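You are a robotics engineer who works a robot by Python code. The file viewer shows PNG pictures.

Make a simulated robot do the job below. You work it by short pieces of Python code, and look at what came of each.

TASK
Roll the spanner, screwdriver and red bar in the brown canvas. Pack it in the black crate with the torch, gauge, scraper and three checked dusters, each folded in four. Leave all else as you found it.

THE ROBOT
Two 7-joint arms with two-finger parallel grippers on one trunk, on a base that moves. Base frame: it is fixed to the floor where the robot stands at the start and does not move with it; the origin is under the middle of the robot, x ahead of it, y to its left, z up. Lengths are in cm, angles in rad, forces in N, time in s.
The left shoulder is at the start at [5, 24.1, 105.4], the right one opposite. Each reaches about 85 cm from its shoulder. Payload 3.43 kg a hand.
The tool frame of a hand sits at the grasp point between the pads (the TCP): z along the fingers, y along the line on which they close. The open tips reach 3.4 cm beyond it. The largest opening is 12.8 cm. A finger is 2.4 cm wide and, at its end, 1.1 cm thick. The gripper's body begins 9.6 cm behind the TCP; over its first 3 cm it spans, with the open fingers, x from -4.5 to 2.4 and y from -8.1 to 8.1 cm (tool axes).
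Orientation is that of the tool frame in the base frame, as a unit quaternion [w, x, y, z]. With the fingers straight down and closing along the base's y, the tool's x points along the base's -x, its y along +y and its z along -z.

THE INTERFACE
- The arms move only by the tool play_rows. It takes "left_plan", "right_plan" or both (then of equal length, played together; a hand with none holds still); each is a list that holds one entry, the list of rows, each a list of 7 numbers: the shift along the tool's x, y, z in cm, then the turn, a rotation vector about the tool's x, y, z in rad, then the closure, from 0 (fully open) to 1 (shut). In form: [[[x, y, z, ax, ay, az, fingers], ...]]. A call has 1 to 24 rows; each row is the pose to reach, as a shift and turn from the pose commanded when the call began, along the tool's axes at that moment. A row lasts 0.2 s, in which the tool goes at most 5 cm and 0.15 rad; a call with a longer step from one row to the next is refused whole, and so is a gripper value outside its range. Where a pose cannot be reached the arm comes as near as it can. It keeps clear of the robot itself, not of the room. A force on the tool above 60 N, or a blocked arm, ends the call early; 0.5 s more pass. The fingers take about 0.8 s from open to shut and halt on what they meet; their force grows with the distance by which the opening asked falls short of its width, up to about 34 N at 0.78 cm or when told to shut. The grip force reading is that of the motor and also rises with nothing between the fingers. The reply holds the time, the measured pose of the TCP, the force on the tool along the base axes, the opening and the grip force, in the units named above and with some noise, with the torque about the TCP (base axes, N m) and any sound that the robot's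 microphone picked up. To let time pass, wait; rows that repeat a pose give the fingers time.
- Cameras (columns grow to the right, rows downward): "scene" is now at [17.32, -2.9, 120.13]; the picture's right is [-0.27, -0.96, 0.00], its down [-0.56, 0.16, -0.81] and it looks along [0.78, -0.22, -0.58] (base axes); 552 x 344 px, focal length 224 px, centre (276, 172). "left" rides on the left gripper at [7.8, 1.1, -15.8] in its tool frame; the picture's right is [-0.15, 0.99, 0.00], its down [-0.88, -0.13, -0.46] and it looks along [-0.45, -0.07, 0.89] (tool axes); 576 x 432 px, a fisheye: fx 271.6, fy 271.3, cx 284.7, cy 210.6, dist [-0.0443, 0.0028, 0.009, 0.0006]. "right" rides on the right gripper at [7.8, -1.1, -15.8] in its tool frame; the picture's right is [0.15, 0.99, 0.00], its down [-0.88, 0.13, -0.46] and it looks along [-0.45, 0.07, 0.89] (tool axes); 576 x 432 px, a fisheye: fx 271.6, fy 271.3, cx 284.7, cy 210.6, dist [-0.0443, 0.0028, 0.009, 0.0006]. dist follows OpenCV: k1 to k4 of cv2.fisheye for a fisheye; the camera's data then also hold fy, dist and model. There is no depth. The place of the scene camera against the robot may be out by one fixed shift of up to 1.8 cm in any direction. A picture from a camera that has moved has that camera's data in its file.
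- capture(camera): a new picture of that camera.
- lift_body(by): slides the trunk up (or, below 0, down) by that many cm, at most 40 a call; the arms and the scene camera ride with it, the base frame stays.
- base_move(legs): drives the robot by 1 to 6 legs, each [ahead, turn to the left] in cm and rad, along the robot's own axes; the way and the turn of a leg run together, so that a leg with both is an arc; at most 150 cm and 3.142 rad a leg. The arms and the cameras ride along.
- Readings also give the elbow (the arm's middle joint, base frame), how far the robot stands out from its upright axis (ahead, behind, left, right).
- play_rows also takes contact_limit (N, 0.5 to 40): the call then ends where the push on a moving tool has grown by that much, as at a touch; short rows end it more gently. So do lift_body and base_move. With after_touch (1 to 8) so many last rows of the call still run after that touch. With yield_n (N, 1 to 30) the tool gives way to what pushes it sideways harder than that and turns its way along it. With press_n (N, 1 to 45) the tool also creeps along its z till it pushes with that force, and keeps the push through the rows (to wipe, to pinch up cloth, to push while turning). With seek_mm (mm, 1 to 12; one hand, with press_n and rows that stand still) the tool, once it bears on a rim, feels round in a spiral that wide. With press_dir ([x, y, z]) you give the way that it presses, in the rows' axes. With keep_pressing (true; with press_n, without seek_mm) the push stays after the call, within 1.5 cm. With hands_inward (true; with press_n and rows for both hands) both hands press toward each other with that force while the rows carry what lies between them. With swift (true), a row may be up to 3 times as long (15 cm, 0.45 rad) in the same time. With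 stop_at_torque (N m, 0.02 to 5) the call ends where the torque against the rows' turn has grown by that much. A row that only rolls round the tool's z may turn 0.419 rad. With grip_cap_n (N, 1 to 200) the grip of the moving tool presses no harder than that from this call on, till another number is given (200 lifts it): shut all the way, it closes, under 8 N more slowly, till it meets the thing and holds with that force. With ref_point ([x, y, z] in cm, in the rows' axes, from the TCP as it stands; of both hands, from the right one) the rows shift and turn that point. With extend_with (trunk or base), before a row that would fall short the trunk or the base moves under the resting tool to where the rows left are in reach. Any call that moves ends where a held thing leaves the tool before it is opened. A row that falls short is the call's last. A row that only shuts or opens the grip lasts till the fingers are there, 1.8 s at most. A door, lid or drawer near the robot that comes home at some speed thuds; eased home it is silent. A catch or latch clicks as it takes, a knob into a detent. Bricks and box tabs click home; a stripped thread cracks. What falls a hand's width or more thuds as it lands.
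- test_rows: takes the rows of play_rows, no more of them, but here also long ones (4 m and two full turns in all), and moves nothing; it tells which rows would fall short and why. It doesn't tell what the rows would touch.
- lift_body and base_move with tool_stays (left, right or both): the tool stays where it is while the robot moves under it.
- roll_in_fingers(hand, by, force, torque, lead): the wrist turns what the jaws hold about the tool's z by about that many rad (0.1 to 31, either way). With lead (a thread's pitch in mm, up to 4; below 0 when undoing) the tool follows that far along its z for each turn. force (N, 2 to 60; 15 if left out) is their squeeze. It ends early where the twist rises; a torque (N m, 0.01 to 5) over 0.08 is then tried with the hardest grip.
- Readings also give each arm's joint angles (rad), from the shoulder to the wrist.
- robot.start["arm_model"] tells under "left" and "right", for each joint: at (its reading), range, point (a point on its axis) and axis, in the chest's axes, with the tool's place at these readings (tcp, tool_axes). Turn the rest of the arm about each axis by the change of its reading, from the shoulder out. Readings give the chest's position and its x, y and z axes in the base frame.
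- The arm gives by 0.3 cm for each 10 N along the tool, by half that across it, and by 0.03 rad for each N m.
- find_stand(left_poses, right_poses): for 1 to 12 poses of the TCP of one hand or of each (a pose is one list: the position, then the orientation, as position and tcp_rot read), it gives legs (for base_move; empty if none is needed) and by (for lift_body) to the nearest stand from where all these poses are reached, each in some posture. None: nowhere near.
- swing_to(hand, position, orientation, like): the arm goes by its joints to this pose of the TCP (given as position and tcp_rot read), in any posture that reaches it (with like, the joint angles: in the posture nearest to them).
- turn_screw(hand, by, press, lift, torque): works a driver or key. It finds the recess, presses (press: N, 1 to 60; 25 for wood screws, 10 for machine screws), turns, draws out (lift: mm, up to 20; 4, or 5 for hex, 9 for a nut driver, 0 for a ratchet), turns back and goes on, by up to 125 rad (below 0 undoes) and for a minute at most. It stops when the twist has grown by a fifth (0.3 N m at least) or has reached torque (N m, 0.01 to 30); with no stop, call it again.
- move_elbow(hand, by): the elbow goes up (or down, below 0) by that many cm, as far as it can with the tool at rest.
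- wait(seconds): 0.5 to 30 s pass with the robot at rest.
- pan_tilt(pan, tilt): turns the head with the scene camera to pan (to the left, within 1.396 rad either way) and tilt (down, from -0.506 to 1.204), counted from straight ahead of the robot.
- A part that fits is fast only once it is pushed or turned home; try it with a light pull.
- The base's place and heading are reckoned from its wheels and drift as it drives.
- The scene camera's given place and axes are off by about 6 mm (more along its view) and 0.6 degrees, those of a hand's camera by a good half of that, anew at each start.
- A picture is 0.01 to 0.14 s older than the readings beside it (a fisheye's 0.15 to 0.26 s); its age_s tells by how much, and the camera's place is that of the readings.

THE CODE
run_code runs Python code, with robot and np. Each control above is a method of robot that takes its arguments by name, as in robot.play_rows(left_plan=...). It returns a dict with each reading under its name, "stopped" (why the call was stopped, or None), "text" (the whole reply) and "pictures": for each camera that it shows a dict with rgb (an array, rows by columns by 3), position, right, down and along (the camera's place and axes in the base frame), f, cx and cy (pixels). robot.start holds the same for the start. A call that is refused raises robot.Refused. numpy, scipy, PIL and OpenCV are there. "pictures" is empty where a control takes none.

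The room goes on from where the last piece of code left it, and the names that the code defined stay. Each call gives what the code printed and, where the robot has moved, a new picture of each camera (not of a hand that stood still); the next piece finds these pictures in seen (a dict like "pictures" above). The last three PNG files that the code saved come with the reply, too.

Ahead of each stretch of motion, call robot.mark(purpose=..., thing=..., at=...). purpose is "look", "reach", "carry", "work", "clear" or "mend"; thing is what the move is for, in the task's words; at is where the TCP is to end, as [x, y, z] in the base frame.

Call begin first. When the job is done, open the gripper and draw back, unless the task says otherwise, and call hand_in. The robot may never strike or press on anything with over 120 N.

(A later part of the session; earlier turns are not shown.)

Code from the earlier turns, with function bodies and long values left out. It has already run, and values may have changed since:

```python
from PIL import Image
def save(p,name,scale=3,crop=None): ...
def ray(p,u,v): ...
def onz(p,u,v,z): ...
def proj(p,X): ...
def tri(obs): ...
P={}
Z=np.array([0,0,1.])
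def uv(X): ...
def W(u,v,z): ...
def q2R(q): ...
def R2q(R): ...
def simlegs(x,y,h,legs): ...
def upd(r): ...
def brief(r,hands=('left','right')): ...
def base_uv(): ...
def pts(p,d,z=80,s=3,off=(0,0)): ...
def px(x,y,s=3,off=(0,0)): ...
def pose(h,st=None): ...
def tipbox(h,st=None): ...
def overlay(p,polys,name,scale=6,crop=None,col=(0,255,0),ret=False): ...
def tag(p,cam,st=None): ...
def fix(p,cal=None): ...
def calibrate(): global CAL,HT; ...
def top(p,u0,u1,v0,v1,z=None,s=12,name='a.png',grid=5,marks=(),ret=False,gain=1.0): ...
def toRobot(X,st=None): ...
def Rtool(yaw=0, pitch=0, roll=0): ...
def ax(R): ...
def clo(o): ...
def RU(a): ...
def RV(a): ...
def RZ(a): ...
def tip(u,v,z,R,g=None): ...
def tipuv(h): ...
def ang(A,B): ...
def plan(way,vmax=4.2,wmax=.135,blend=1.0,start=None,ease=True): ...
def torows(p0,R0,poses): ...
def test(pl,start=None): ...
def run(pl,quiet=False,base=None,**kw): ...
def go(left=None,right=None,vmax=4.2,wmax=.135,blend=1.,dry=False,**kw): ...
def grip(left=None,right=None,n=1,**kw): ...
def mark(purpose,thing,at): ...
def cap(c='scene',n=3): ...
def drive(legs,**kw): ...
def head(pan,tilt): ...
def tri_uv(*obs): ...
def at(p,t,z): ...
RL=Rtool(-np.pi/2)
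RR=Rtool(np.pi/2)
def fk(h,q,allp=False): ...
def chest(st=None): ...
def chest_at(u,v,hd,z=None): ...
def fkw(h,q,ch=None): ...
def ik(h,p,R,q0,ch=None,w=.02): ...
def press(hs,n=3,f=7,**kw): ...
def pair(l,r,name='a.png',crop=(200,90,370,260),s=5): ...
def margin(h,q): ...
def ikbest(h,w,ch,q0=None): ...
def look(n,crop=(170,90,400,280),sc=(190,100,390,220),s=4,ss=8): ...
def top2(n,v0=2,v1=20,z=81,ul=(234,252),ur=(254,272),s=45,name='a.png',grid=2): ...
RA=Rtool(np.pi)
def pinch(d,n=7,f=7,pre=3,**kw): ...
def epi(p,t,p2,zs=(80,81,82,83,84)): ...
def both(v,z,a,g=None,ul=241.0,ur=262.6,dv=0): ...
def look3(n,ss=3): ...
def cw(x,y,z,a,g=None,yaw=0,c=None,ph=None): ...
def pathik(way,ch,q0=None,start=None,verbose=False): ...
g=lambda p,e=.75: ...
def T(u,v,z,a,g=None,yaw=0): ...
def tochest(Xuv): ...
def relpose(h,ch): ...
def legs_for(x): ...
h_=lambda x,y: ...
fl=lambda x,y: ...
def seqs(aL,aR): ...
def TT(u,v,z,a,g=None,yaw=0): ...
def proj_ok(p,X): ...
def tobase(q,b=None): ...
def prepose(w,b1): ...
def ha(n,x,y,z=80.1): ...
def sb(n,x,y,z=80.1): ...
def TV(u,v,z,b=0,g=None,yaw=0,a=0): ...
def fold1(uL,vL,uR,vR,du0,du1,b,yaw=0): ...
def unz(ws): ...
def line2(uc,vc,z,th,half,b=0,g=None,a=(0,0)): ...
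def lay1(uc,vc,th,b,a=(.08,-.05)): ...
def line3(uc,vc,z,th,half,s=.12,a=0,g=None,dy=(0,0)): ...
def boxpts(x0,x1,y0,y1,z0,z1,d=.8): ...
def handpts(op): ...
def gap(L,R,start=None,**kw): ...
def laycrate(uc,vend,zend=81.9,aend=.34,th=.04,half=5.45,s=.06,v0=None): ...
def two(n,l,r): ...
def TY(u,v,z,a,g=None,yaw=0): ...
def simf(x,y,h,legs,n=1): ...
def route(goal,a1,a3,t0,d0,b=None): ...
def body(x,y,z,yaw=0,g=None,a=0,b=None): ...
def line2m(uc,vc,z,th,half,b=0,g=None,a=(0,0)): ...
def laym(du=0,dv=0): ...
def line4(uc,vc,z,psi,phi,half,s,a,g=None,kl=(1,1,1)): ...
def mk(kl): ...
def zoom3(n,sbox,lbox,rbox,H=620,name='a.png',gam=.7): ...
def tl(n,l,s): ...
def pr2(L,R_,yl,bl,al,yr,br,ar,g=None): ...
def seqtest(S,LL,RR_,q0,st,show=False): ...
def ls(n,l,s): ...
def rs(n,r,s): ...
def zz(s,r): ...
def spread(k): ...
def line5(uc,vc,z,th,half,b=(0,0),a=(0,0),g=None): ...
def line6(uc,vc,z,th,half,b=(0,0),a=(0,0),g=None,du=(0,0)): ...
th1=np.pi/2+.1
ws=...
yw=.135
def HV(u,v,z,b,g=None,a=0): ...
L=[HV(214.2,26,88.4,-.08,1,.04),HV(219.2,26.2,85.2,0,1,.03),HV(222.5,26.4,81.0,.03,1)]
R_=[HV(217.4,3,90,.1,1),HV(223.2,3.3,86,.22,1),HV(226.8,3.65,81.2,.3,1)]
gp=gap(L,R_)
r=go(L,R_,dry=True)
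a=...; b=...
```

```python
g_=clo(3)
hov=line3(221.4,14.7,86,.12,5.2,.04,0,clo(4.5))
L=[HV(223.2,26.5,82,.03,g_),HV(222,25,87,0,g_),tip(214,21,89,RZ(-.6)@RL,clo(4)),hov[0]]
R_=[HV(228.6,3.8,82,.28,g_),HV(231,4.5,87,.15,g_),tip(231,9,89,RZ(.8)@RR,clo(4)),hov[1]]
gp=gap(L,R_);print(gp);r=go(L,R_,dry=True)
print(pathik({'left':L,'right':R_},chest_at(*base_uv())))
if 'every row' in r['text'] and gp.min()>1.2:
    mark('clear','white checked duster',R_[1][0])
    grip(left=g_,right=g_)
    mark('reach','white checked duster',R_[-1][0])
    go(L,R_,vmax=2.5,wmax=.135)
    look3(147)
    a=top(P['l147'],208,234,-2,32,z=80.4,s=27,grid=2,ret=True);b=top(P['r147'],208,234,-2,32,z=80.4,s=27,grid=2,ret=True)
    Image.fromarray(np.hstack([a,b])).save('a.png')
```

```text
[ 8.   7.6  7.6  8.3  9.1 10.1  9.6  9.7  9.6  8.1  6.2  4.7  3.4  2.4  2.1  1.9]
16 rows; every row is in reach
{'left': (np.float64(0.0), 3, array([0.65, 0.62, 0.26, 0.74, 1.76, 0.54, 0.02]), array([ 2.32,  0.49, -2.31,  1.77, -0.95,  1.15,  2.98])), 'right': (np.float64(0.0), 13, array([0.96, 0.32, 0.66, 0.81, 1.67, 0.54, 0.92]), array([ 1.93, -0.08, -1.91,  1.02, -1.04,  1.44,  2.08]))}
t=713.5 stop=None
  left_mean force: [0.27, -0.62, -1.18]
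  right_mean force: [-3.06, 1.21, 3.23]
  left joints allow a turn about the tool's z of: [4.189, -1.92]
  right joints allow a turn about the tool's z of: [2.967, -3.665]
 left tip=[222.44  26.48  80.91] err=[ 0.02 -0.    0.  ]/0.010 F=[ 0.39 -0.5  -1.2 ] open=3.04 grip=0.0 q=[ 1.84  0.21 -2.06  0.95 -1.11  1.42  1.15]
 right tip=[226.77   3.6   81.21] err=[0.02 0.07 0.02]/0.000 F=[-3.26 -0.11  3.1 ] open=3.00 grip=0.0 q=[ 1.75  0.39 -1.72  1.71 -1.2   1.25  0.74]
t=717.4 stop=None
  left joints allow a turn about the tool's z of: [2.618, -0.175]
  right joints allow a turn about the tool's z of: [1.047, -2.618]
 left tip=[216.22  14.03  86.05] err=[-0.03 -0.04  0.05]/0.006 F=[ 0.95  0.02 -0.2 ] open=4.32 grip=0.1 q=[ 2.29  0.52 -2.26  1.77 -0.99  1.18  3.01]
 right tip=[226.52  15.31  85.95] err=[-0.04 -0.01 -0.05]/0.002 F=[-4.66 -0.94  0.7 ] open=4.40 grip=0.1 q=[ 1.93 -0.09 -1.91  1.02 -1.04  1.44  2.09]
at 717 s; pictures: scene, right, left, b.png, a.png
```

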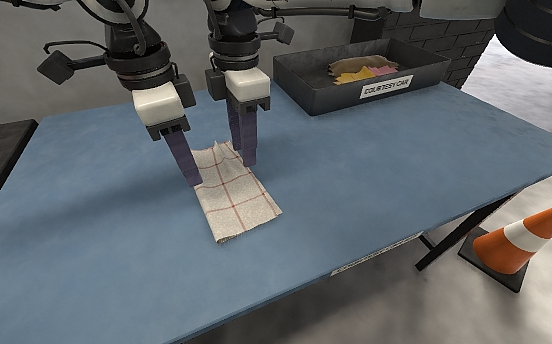

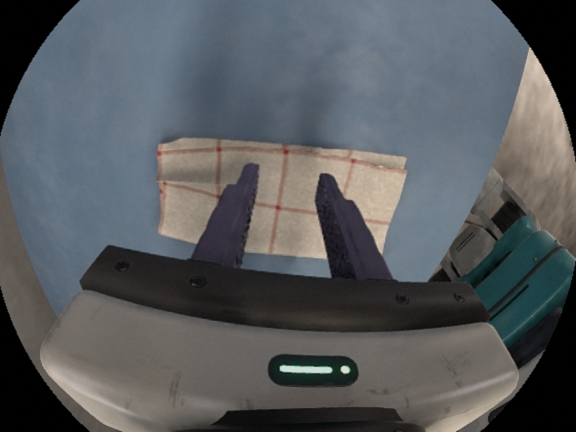

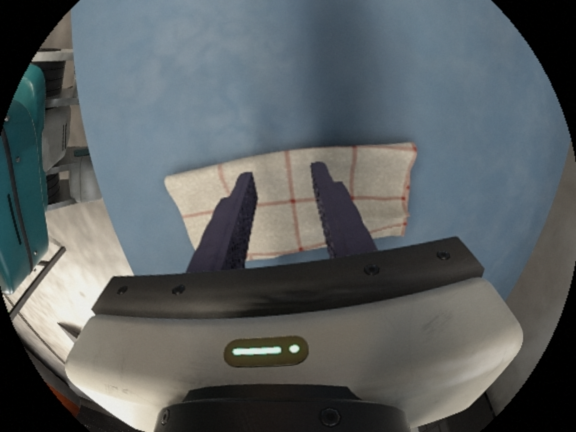

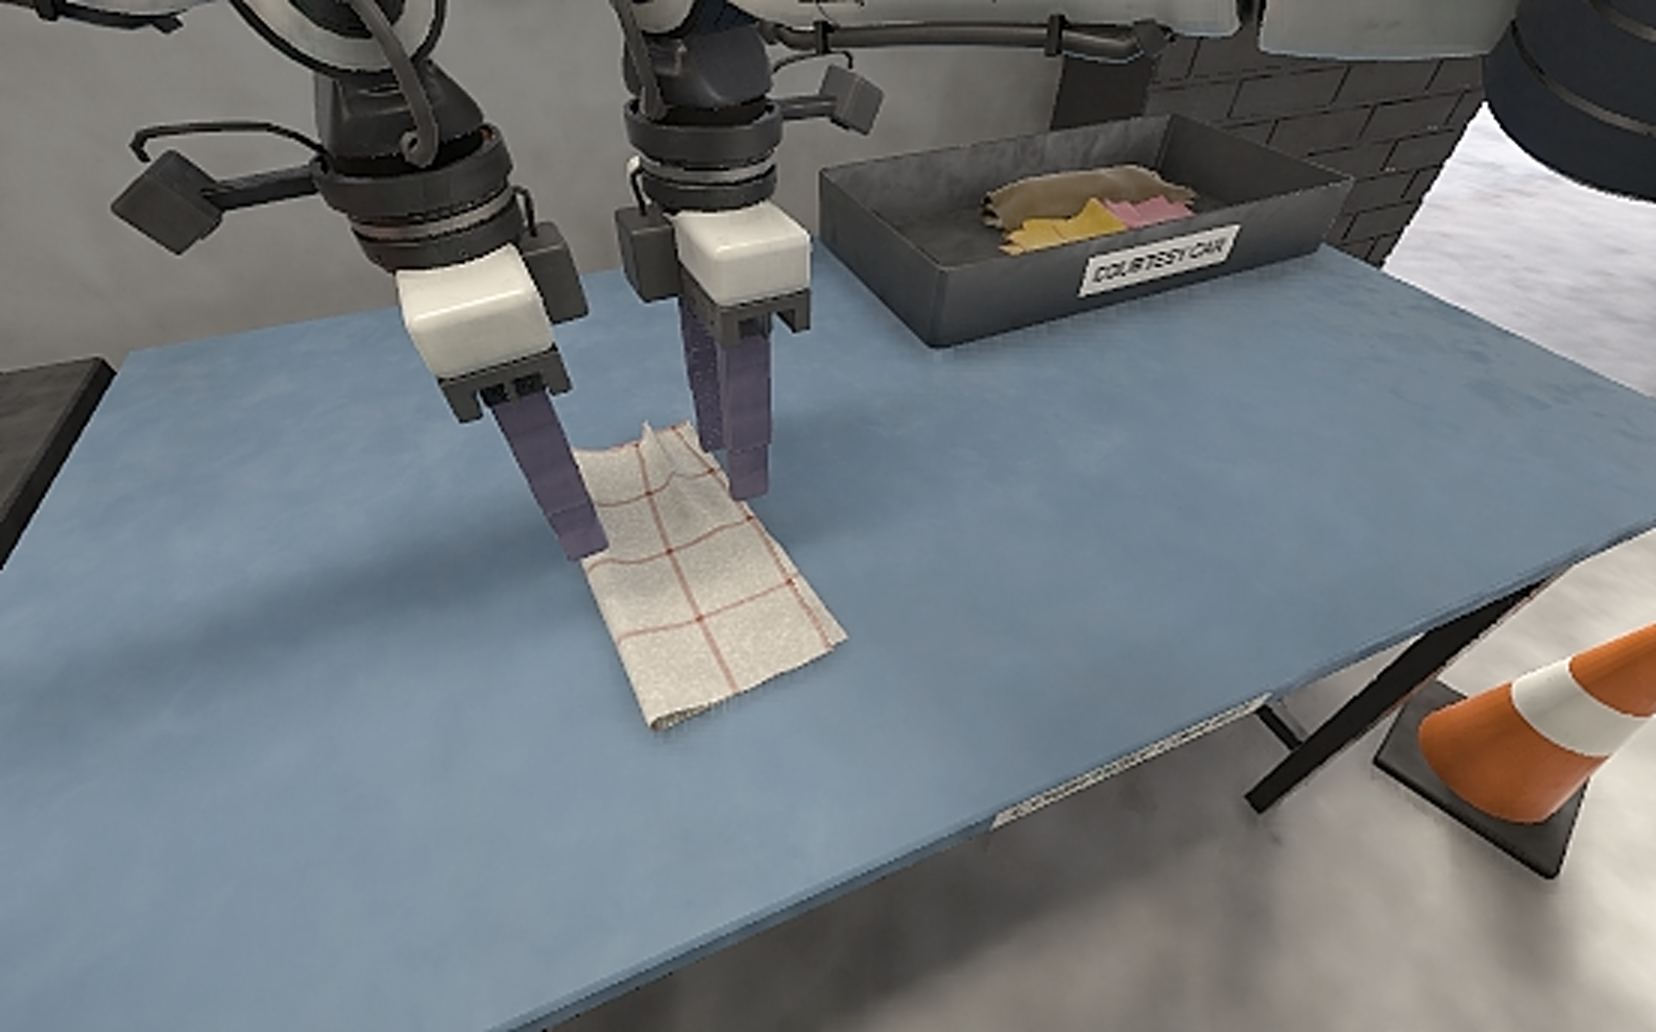

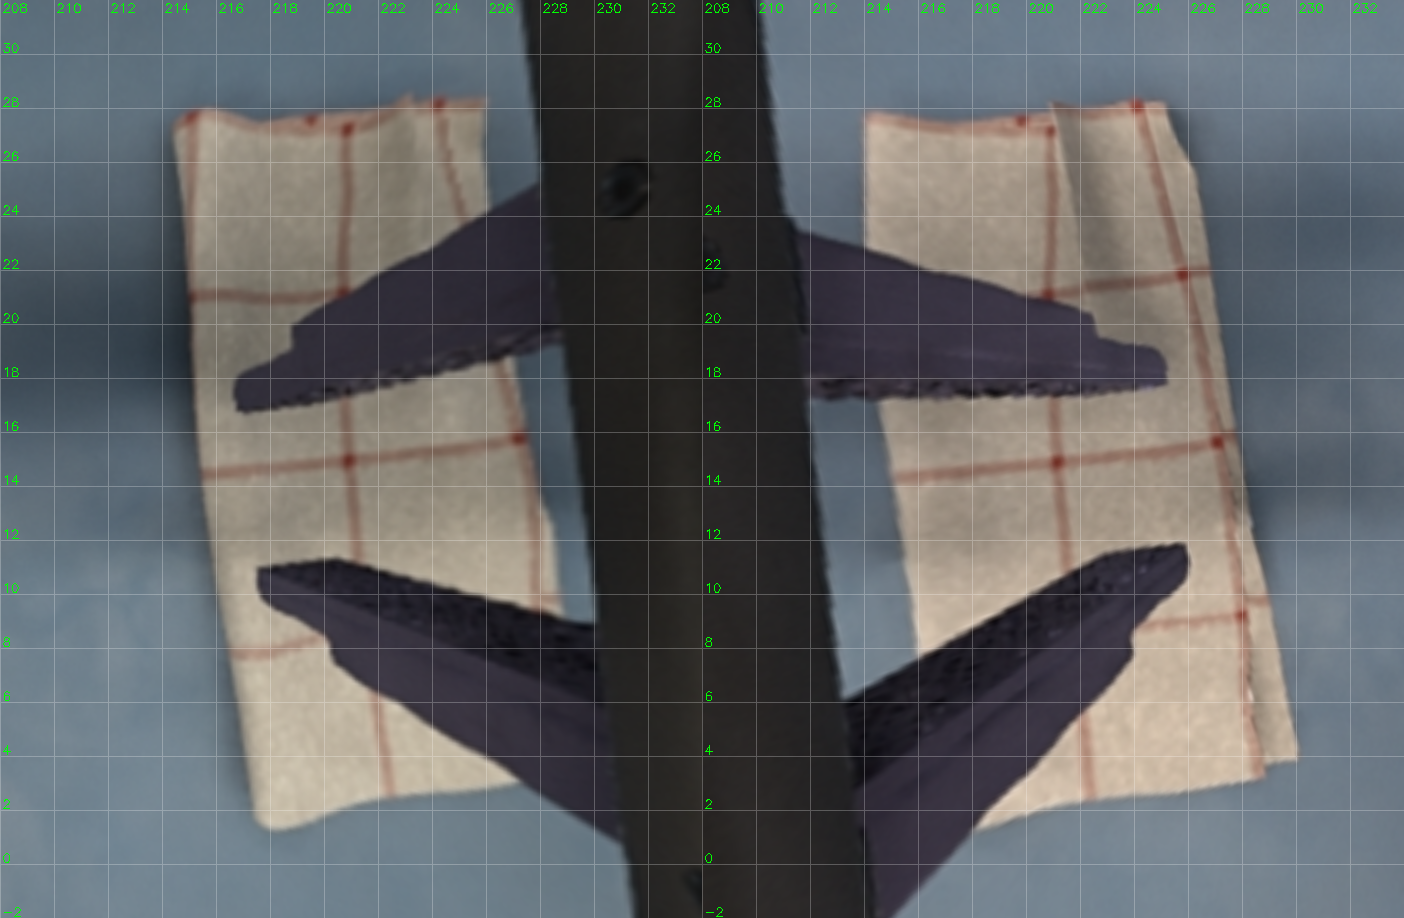

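```python
w=line3(221.45,15.03,80.55,.105,4.98,.035,0,clo(4.5),dy=(-.1,0))
gp=gap([w[0]],[w[1]]);print(gp);r=go([w[0]],[w[1]],dry=True)
if 'every row' in r['text'] and gp.min()>1.2:
    mark('reach','white checked duster',w[1][0])
    go([w[0]],[w[1]],vmax=1.5)
    mark('work','white checked duster',w[1][0])
    pinch({'left':(0,0,0),'right':(0,0,0)},f=11,grip_cap_n=30)
    look3(148)
```

```text
[1.8 1.5 1.2]
3 rows; every row is in reach
at 717 s; pictures: scene
```

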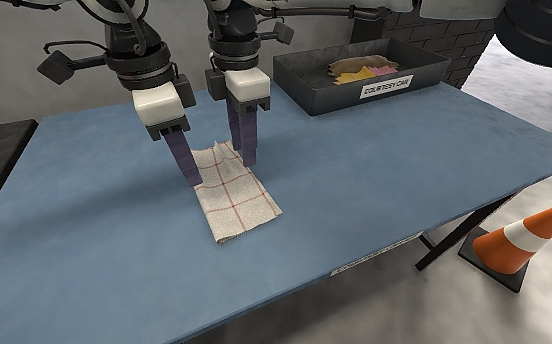

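```python
w=line3(221.3,15.02,80.55,.105,5.1,.035,0,clo(4.5),dy=(-.07,0))
gp=gap([w[0]],[w[1]]);print(gp);r=go([w[0]],[w[1]],dry=True)
if 'every row' in r['text'] and gp.min()>1.2:
    mark('reach','white checked duster',w[1][0])
    go([w[0]],[w[1]],vmax=1.5)
    mark('work','white checked duster',w[1][0])
    pinch({'left':(0,0,0),'right':(0,0,0)},f=11,grip_cap_n=30)
    look3(148)
```

```text
[1.9 1.7 1.5]
3 rows; every row is in reach
t=719.0 stop=None
  left joints allow a turn about the tool's z of: [2.443, -0.175]
  right joints allow a turn about the tool's z of: [1.047, -2.618]
 left tip=[216.25  14.53  80.54] err=[ 0.03  0.06 -0.01]/0.005 F=[1.18 0.85 0.7 ] open=4.32 grip=0.1 q=[ 2.19  0.49 -2.31  1.77 -1.06  1.07  2.94]
 right tip=[226.39  15.51  80.52] err=[ 0.01 -0.02 -0.03]/0.007 F=[-1.83 -0.24  0.7 ] open=4.40 grip=0.1 q=[ 1.84 -0.1  -1.96  1.03 -1.09  1.36  2.11]
t=722.6 stop=None
  left_mean force: [0.09, 0.37, 9.91]
  right_mean force: [-1.94, 0.8, 10.21]
  left joints allow a turn about the tool's z of: [2.443, -0.175]
  right joints allow a turn about the tool's z of: [1.047, -2.618]
 left tip=[216.38  14.54  80.21] err=[ 0.1  -0.01 -0.33]/0.010 F=[ 0.28  0.1  12.5 ] open=0.36 grip=34.2 q=[ 2.18  0.49 -2.32  1.77 -1.07  1.06  2.94]
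 right tip=[226.35  15.61  80.28] err=[-0.05  0.07 -0.24]/0.009 F=[-2.17  1.87 11.  ] open=0.24 grip=34.0 q=[ 1.84 -0.11 -1.96  1.03 -1.09  1.35  2.11]
at 723 s; pictures: scene, right, left, b.png, a.png
```

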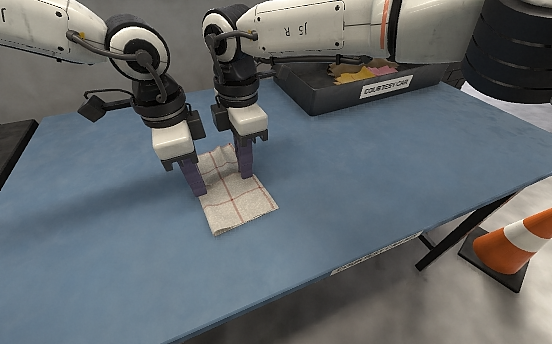

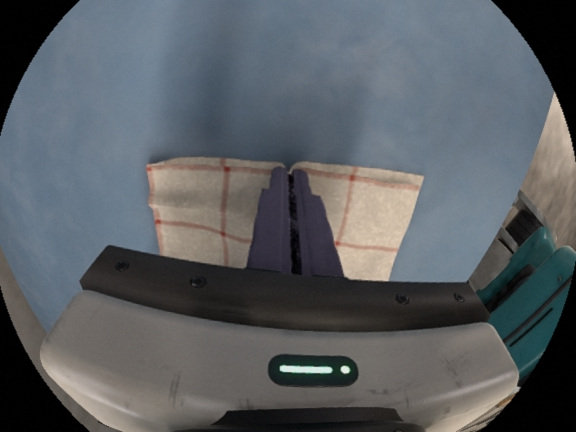

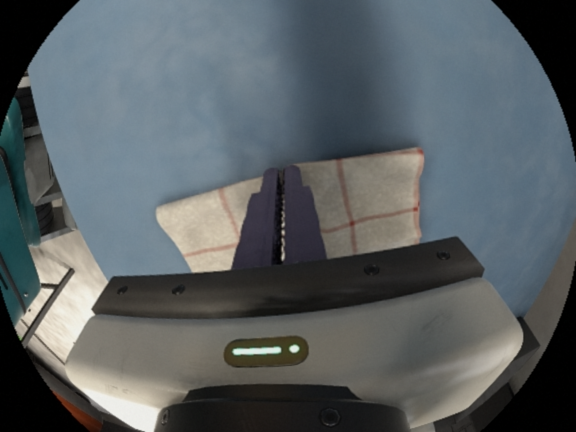

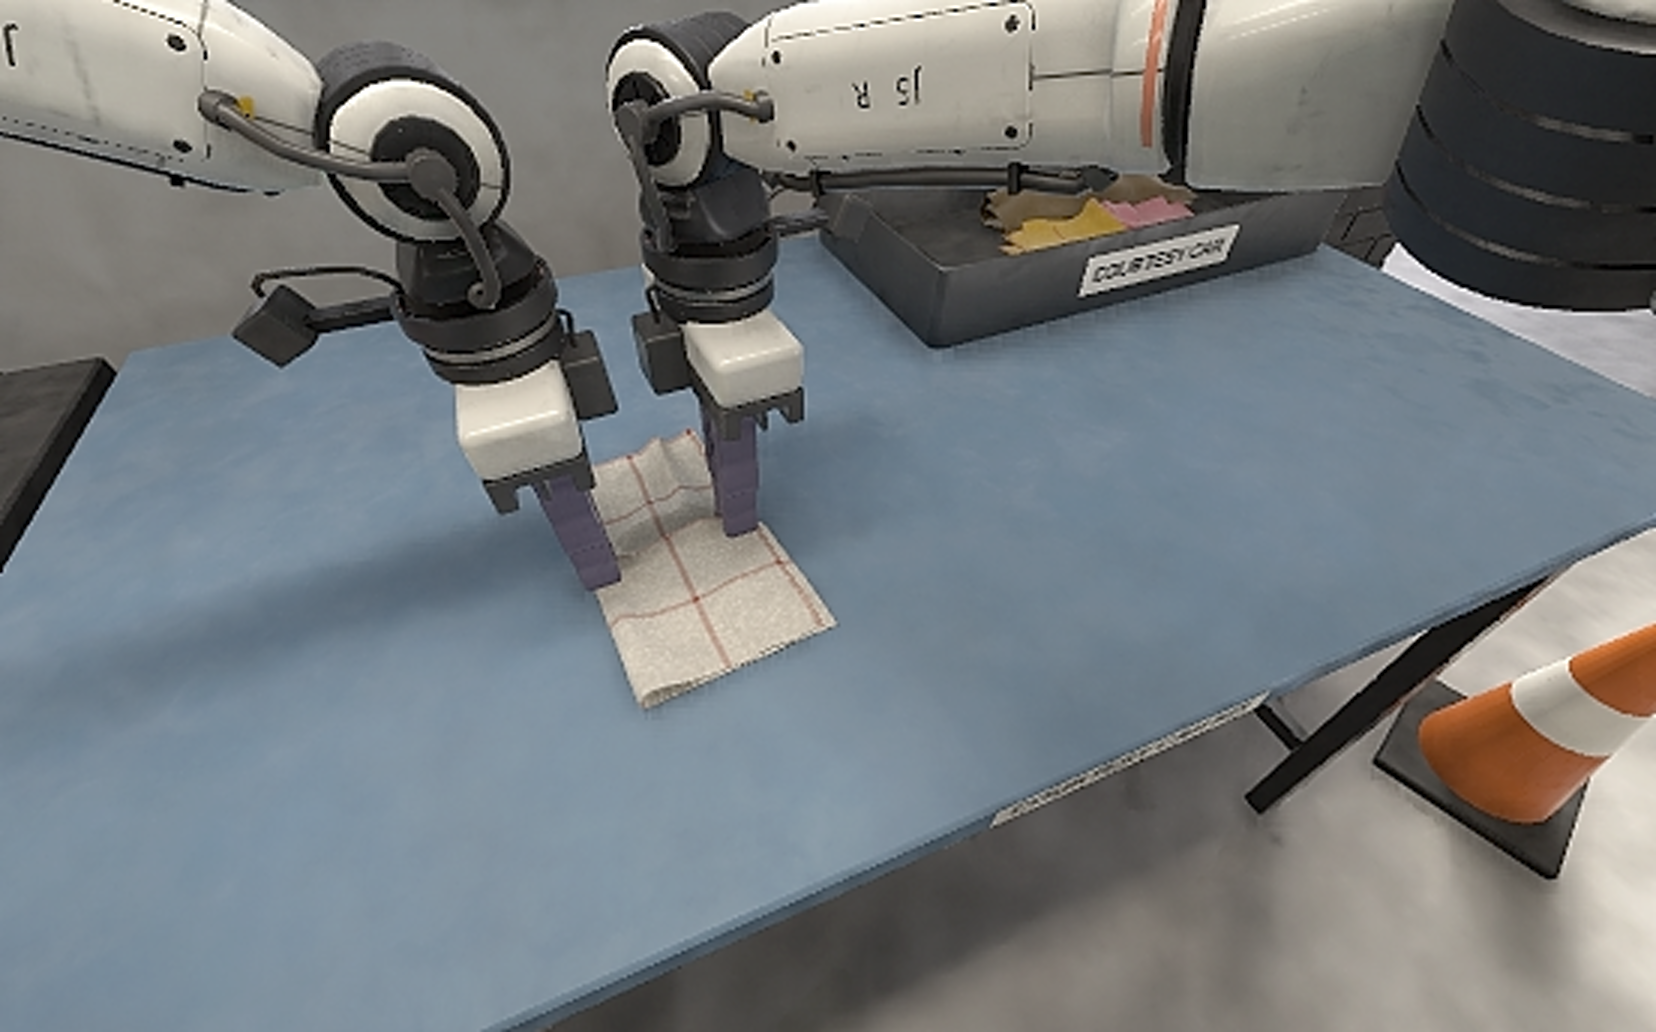

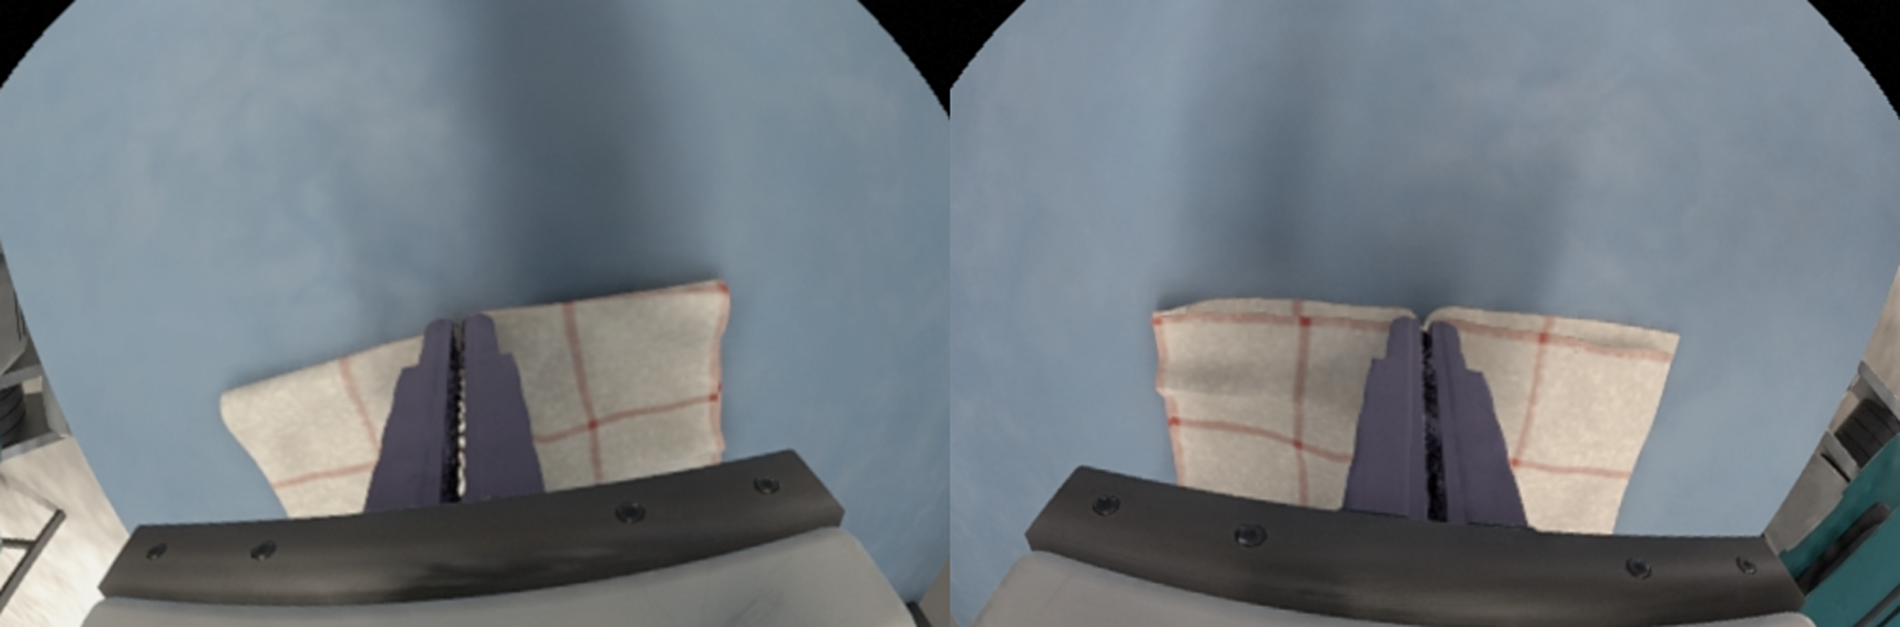

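```python
w=line3(221.3,15.05,86,.105,5.05,.06,0,1,dy=(-.1,0))
mark('work','white checked duster',w[1][0]+10*Z)
go([w[0]],[w[1]],vmax=1.8)
look3(149)
zoom3(149,(180,110,300,240),None,(190,110,400,260),H=750,gam=1)
```

```text
t=724.0 stop=None
  left joints allow a turn about the tool's z of: [2.793, -0.175]
  right joints allow a turn about the tool's z of: [1.047, -2.618]
 left tip=[216.24  14.52  85.37] err=[ 0.    0.01 -0.62]/0.012 F=[ 1.33  1.01 -0.5 ] open=0.32 grip=34.4 q=[ 2.26  0.52 -2.26  1.76 -1.    1.17  2.88]
 right tip=[226.35  15.53  85.49] err=[ 0.04 -0.03 -0.51]/0.004 F=[-1.3   1.55  3.4 ] open=0.24 grip=33.7 q=[ 1.91 -0.08 -1.9   1.   -1.04  1.44  2.08]
at 724 s; pictures: scene, right, left, b.png, a.png
```

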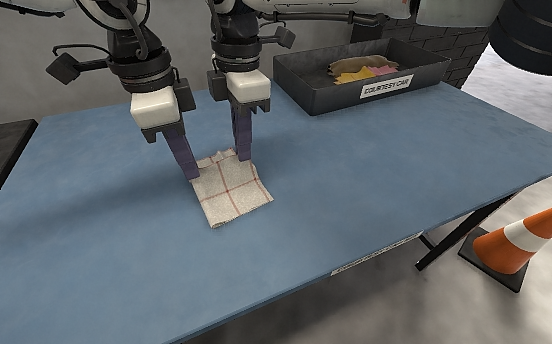

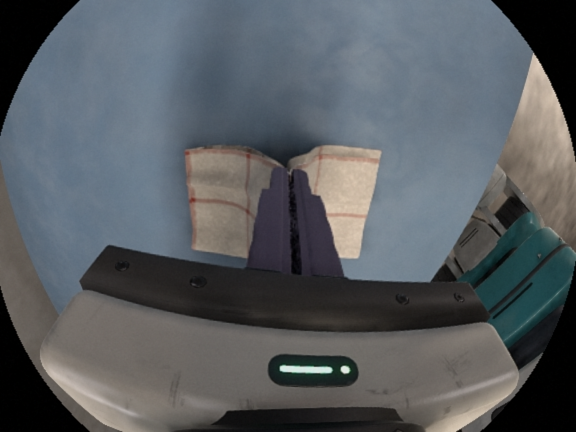

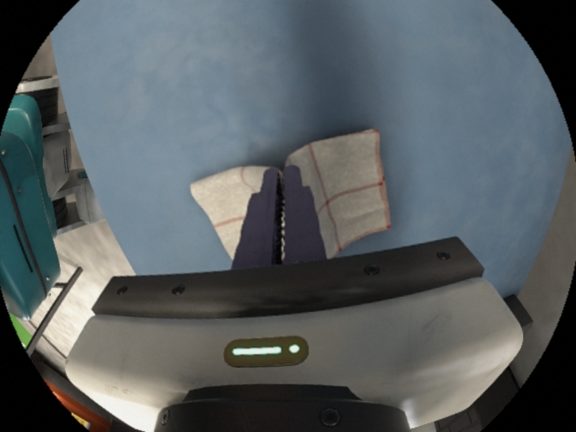

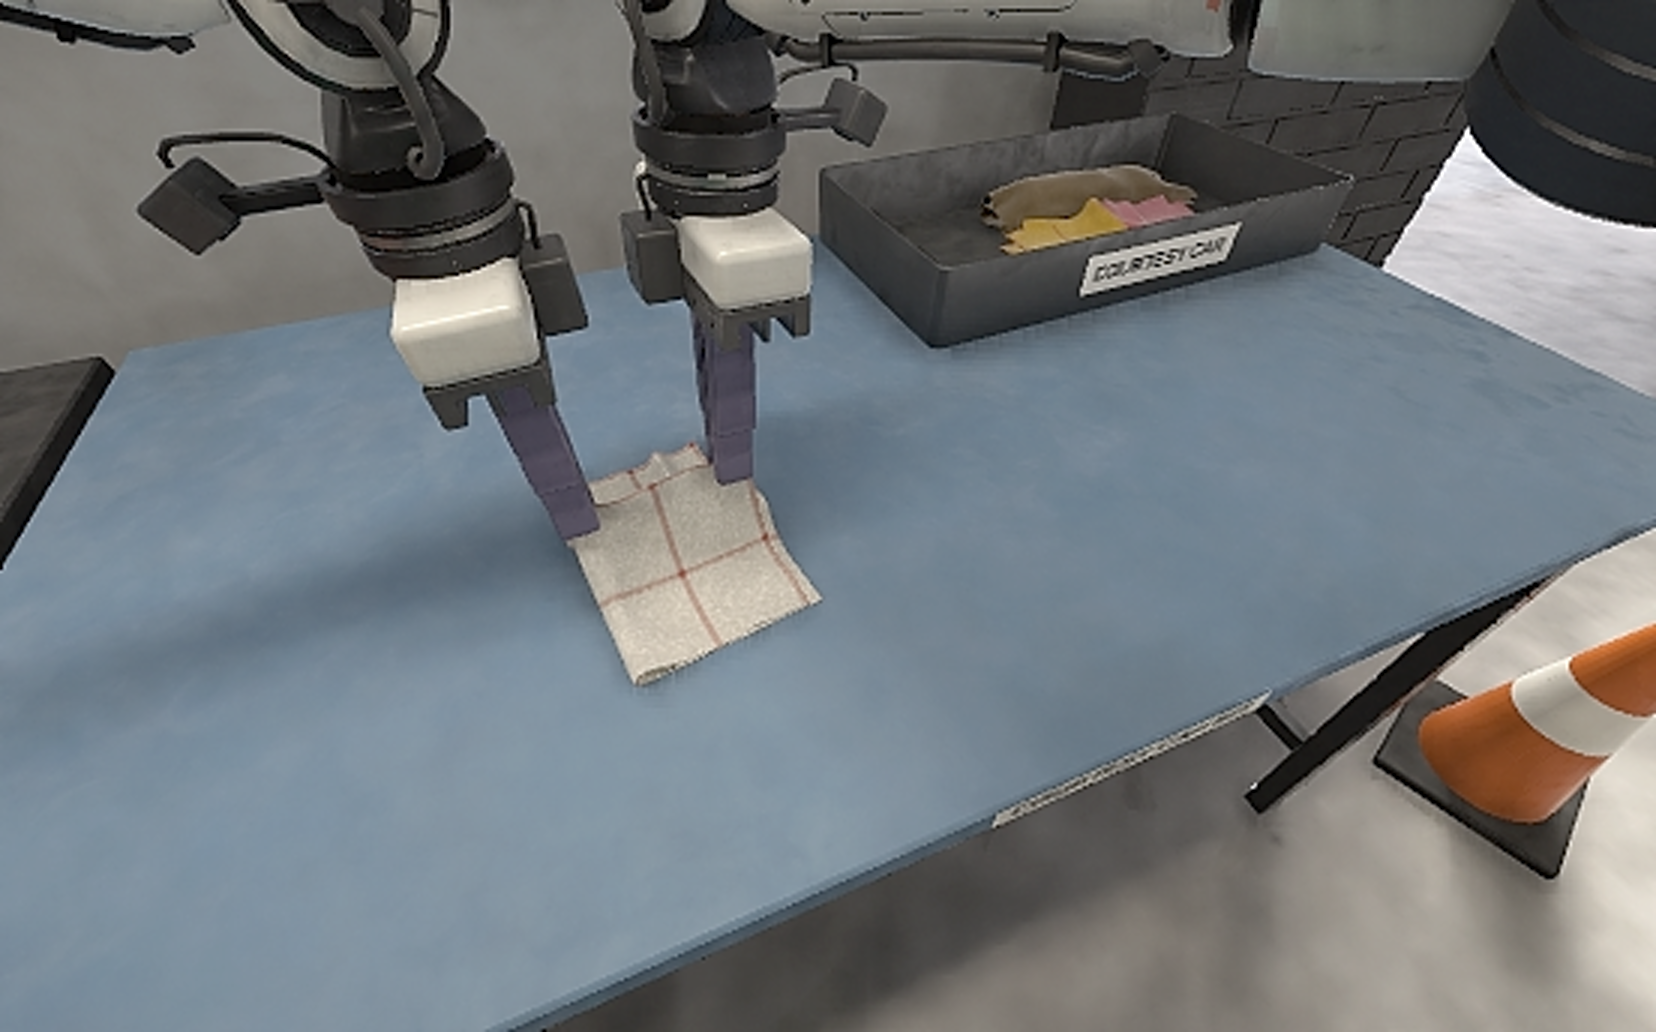

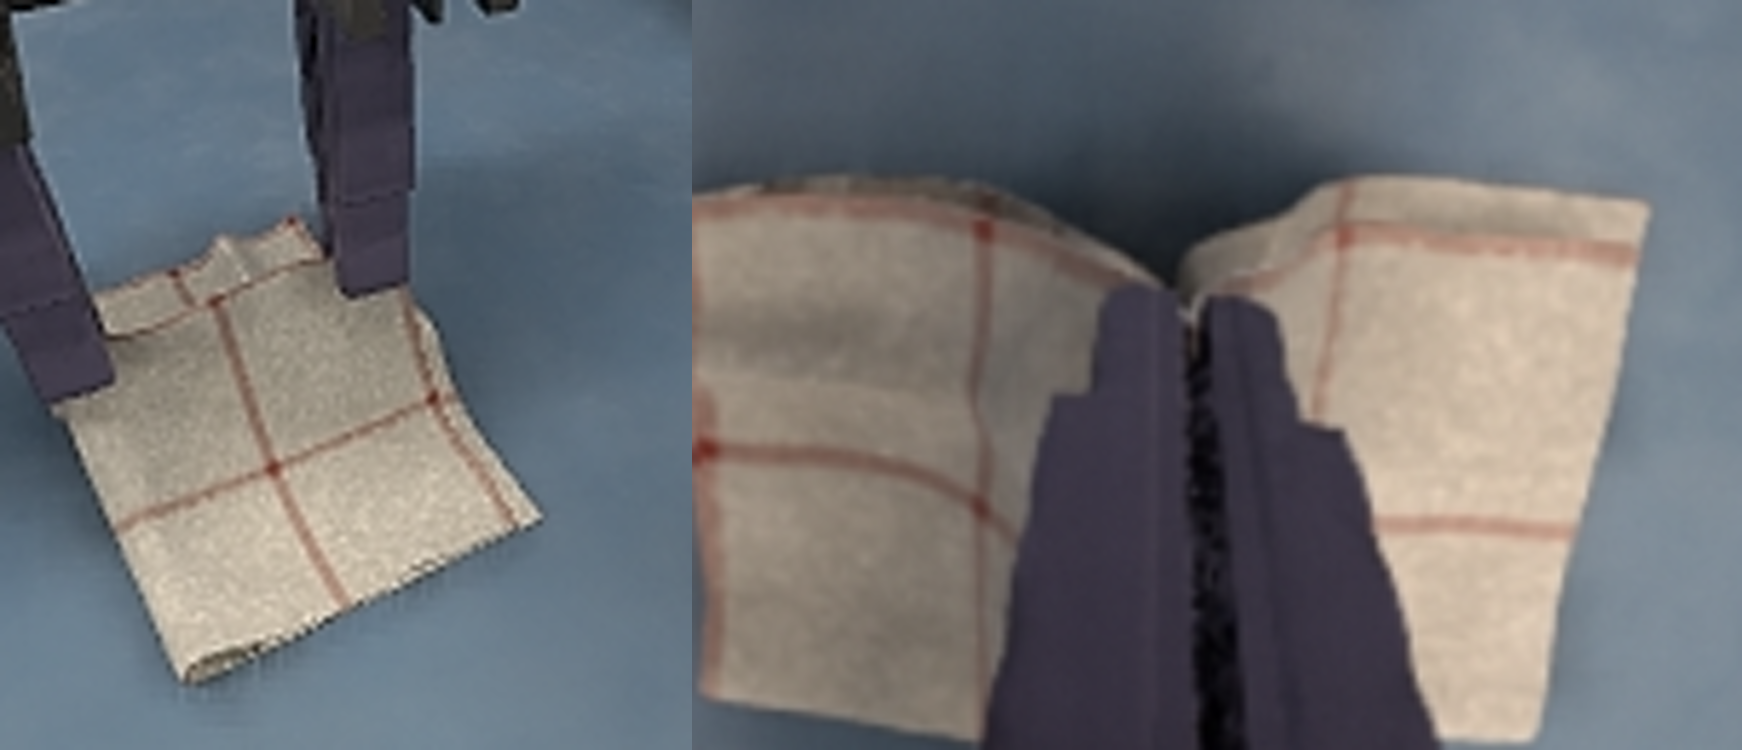

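```python
fl=sb(149,941,268,88.2);fr=sb(149,1352,178,88.2);print(fl,fr,sb(149,821,170,88.2))
b1=np.array([fl[0]+13.2,fl[1]+.7-62,1.6])
w0=line3(221.3,15,95,.08,5.05,.07,0,1,dy=(-.1,0))
w=line3(b1[0]-1,b1[1]+45,100,.06,5.05,.07,0,1)
wl,wr=prepose(w[0],b1),prepose(w[1],b1)
L,R_=[w0[0],wl],[w0[1],wr];gp=gap(L,R_);print(gp,uv(wl[0]),b1);r=go(L,R_,dry=True)
for a1,a3 in((-12,14),(-8,12),(0,12)): route(b1,a1,a3,-1.2,40)
if 'every row' in r['text'] and gp.min()>1.2:
    mark('work','white checked duster',wr[0])
    go(L,R_,vmax=2,wmax=.08)
    look3(150)
```

```text
[250.52  32.05  88.2 ] [304.42  35.22  88.2 ] [249.25  58.89  88.2 ]
[2.5 2.7 2.7 2.7 2.6 2.7 2.9 2.9] [225.23   9.59 103.39] [263.72 -29.25   1.6 ]
8 rows; every row is in reach
[[-12.0, -1.15], [51.28, 0.0], [14.0, 1.56]] chest corner v max -11.9 u range 204.0 264.0
[[-8.0, -1.17], [49.37, 0.0], [12.0, 1.58]] chest corner v max -11.7 u range 207.0 264.0
[[0.0, -1.25], [43.0, 0.0], [12.0, 1.66]] chest corner v max -11.5 u range 213.0 264.0
t=727.3 stop=None
  left joints allow a turn about the tool's z of: [5.76, -0.698]
  right joints allow a turn about the tool's z of: [0.873, -5.76]
 left tip=[225.4    9.46 100.02] err=[-0.06 -0.06  0.02]/0.005 F=[ 0.97  0.25 -0.3 ] open=0.32 grip=34.2 q=[ 2.35  0.28 -1.97  1.44 -0.79  1.5   2.6 ]
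 right tip=[234.97   6.07  99.96] err=[ 0.04  0.03 -0.04]/0.003 F=[-3.09 -0.27  0.1 ] open=0.24 grip=34.1 q=[ 2.25  0.32 -1.84  1.42 -0.9   1.58  2.57]
at 728 s; pictures: scene, right, left, b.png, a.png
```

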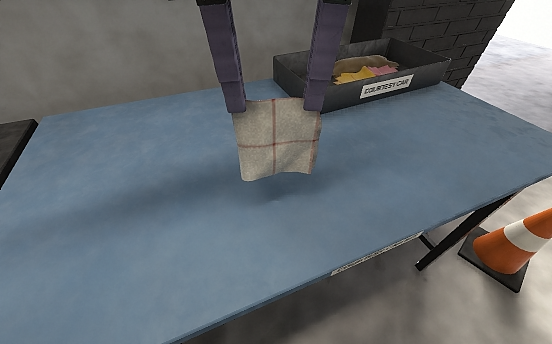

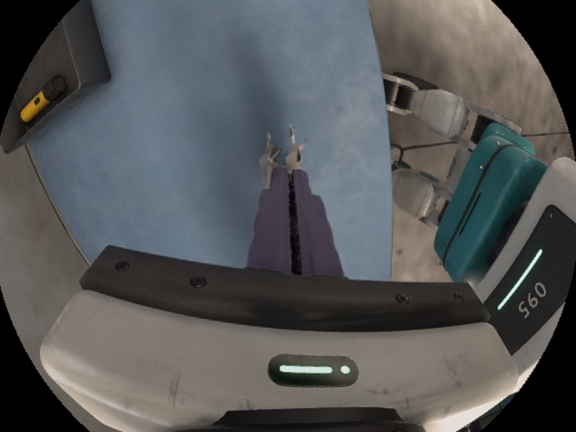

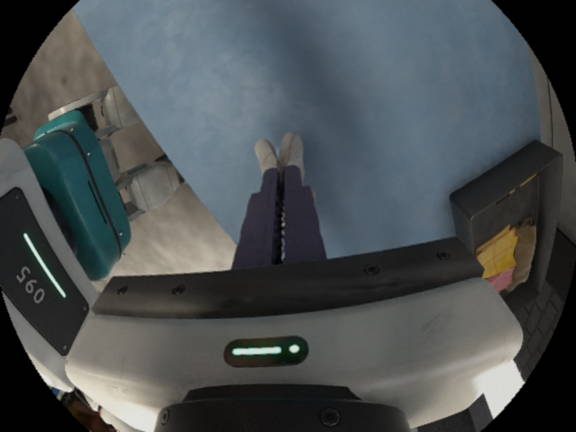

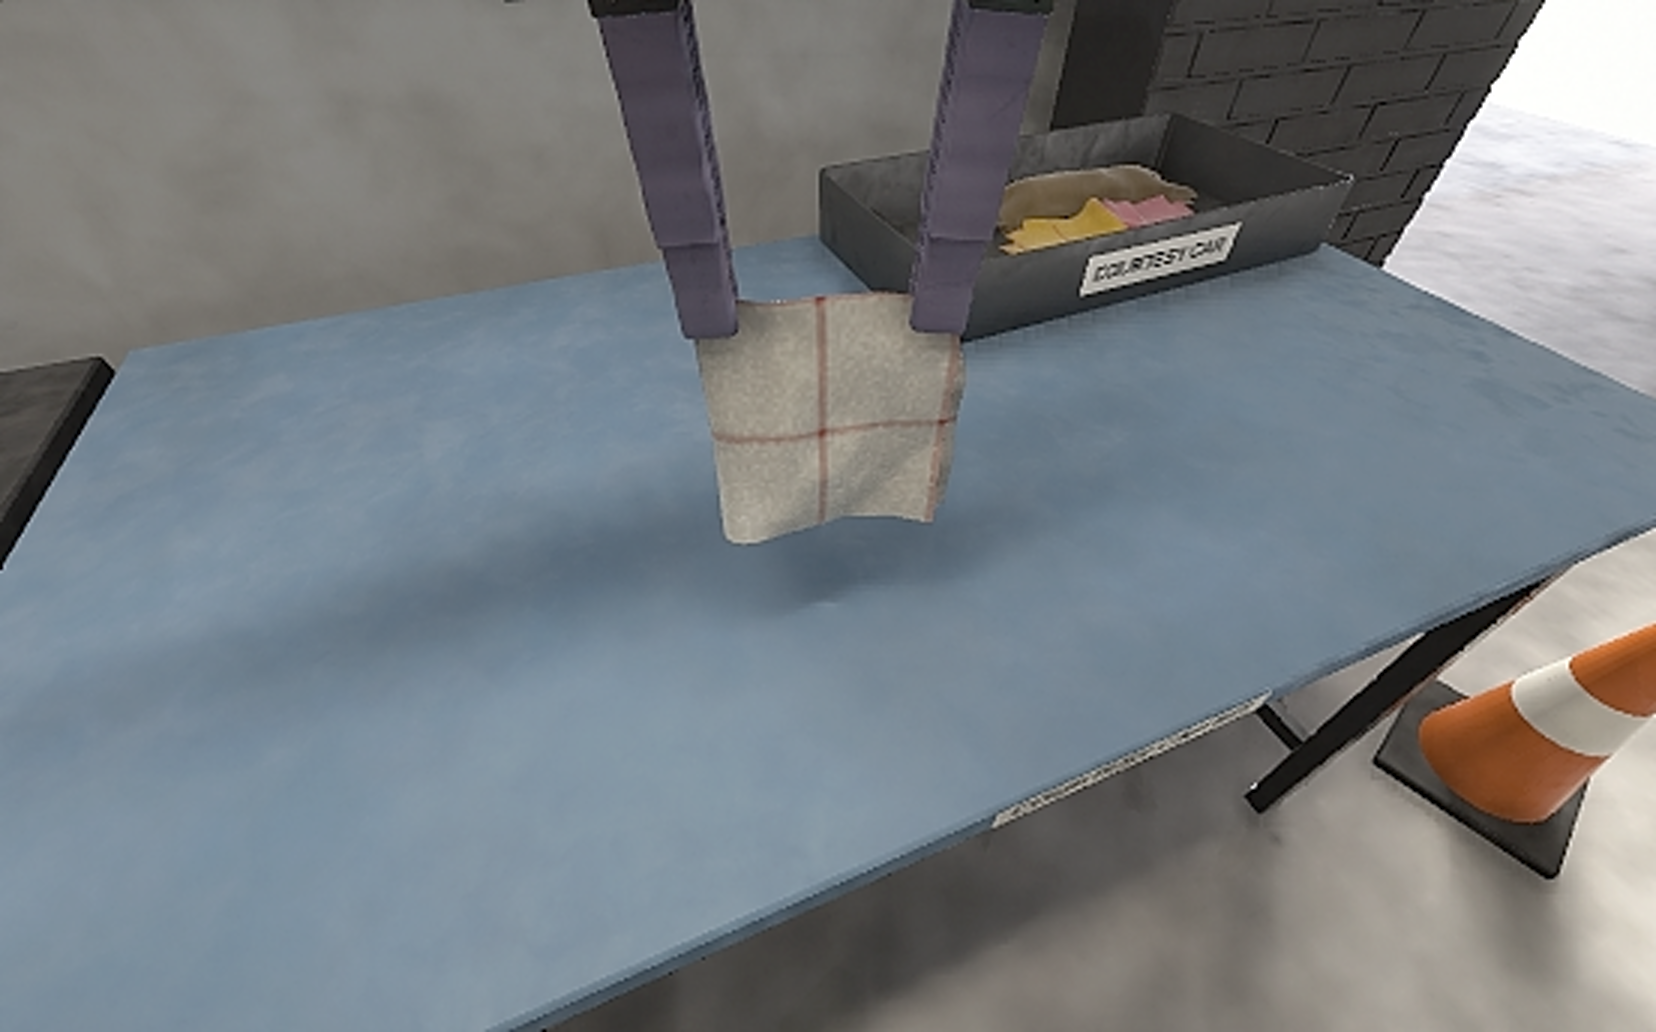

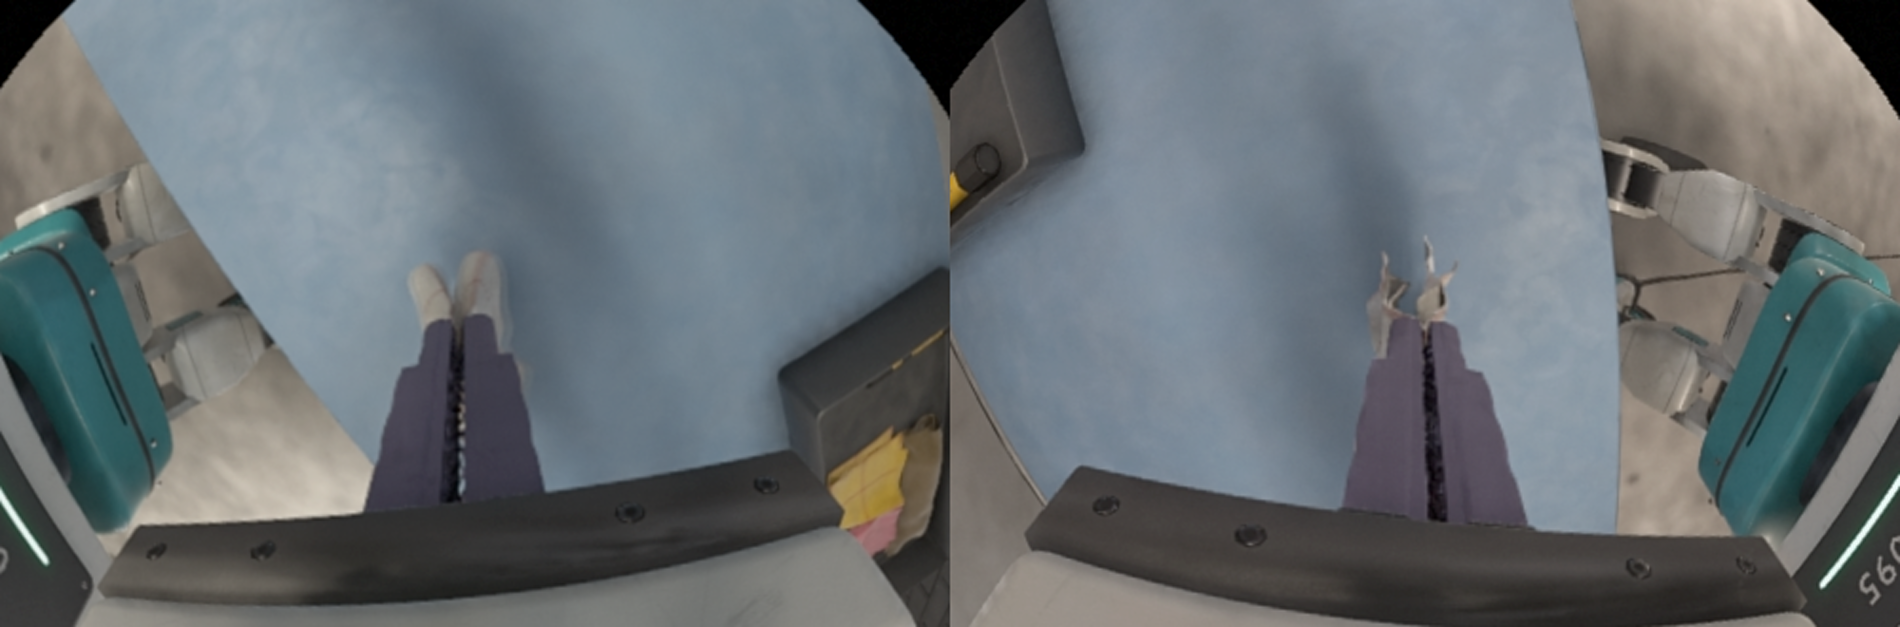

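```python
mark('carry','white checked duster',W(263.3,38.5,85.2))
drive(route(b1,-3,12,-1.2,40))
look3(151)
for nm in 'lr':
    pass
a=top(P['l151'],245,290,26,64,z=81,s=20,ret=True,gain=1.5);b=top(P['r151'],245,290,26,64,z=81,s=20,ret=True,gain=1.5)
Image.fromarray(np.hstack([a,b])).save('a.png')
```

```text
[[-3.0, -1.22], [45.38, 0.0], [12.0, 1.63]] chest corner v max -11.6 u range 211.0 264.0
t=737.8 stop=None
base [264.48 -28.37   1.59] [52.0, 28.0, 38.0, 39.0]
at 739 s; pictures: scene, right, left, b.png, a.png
```

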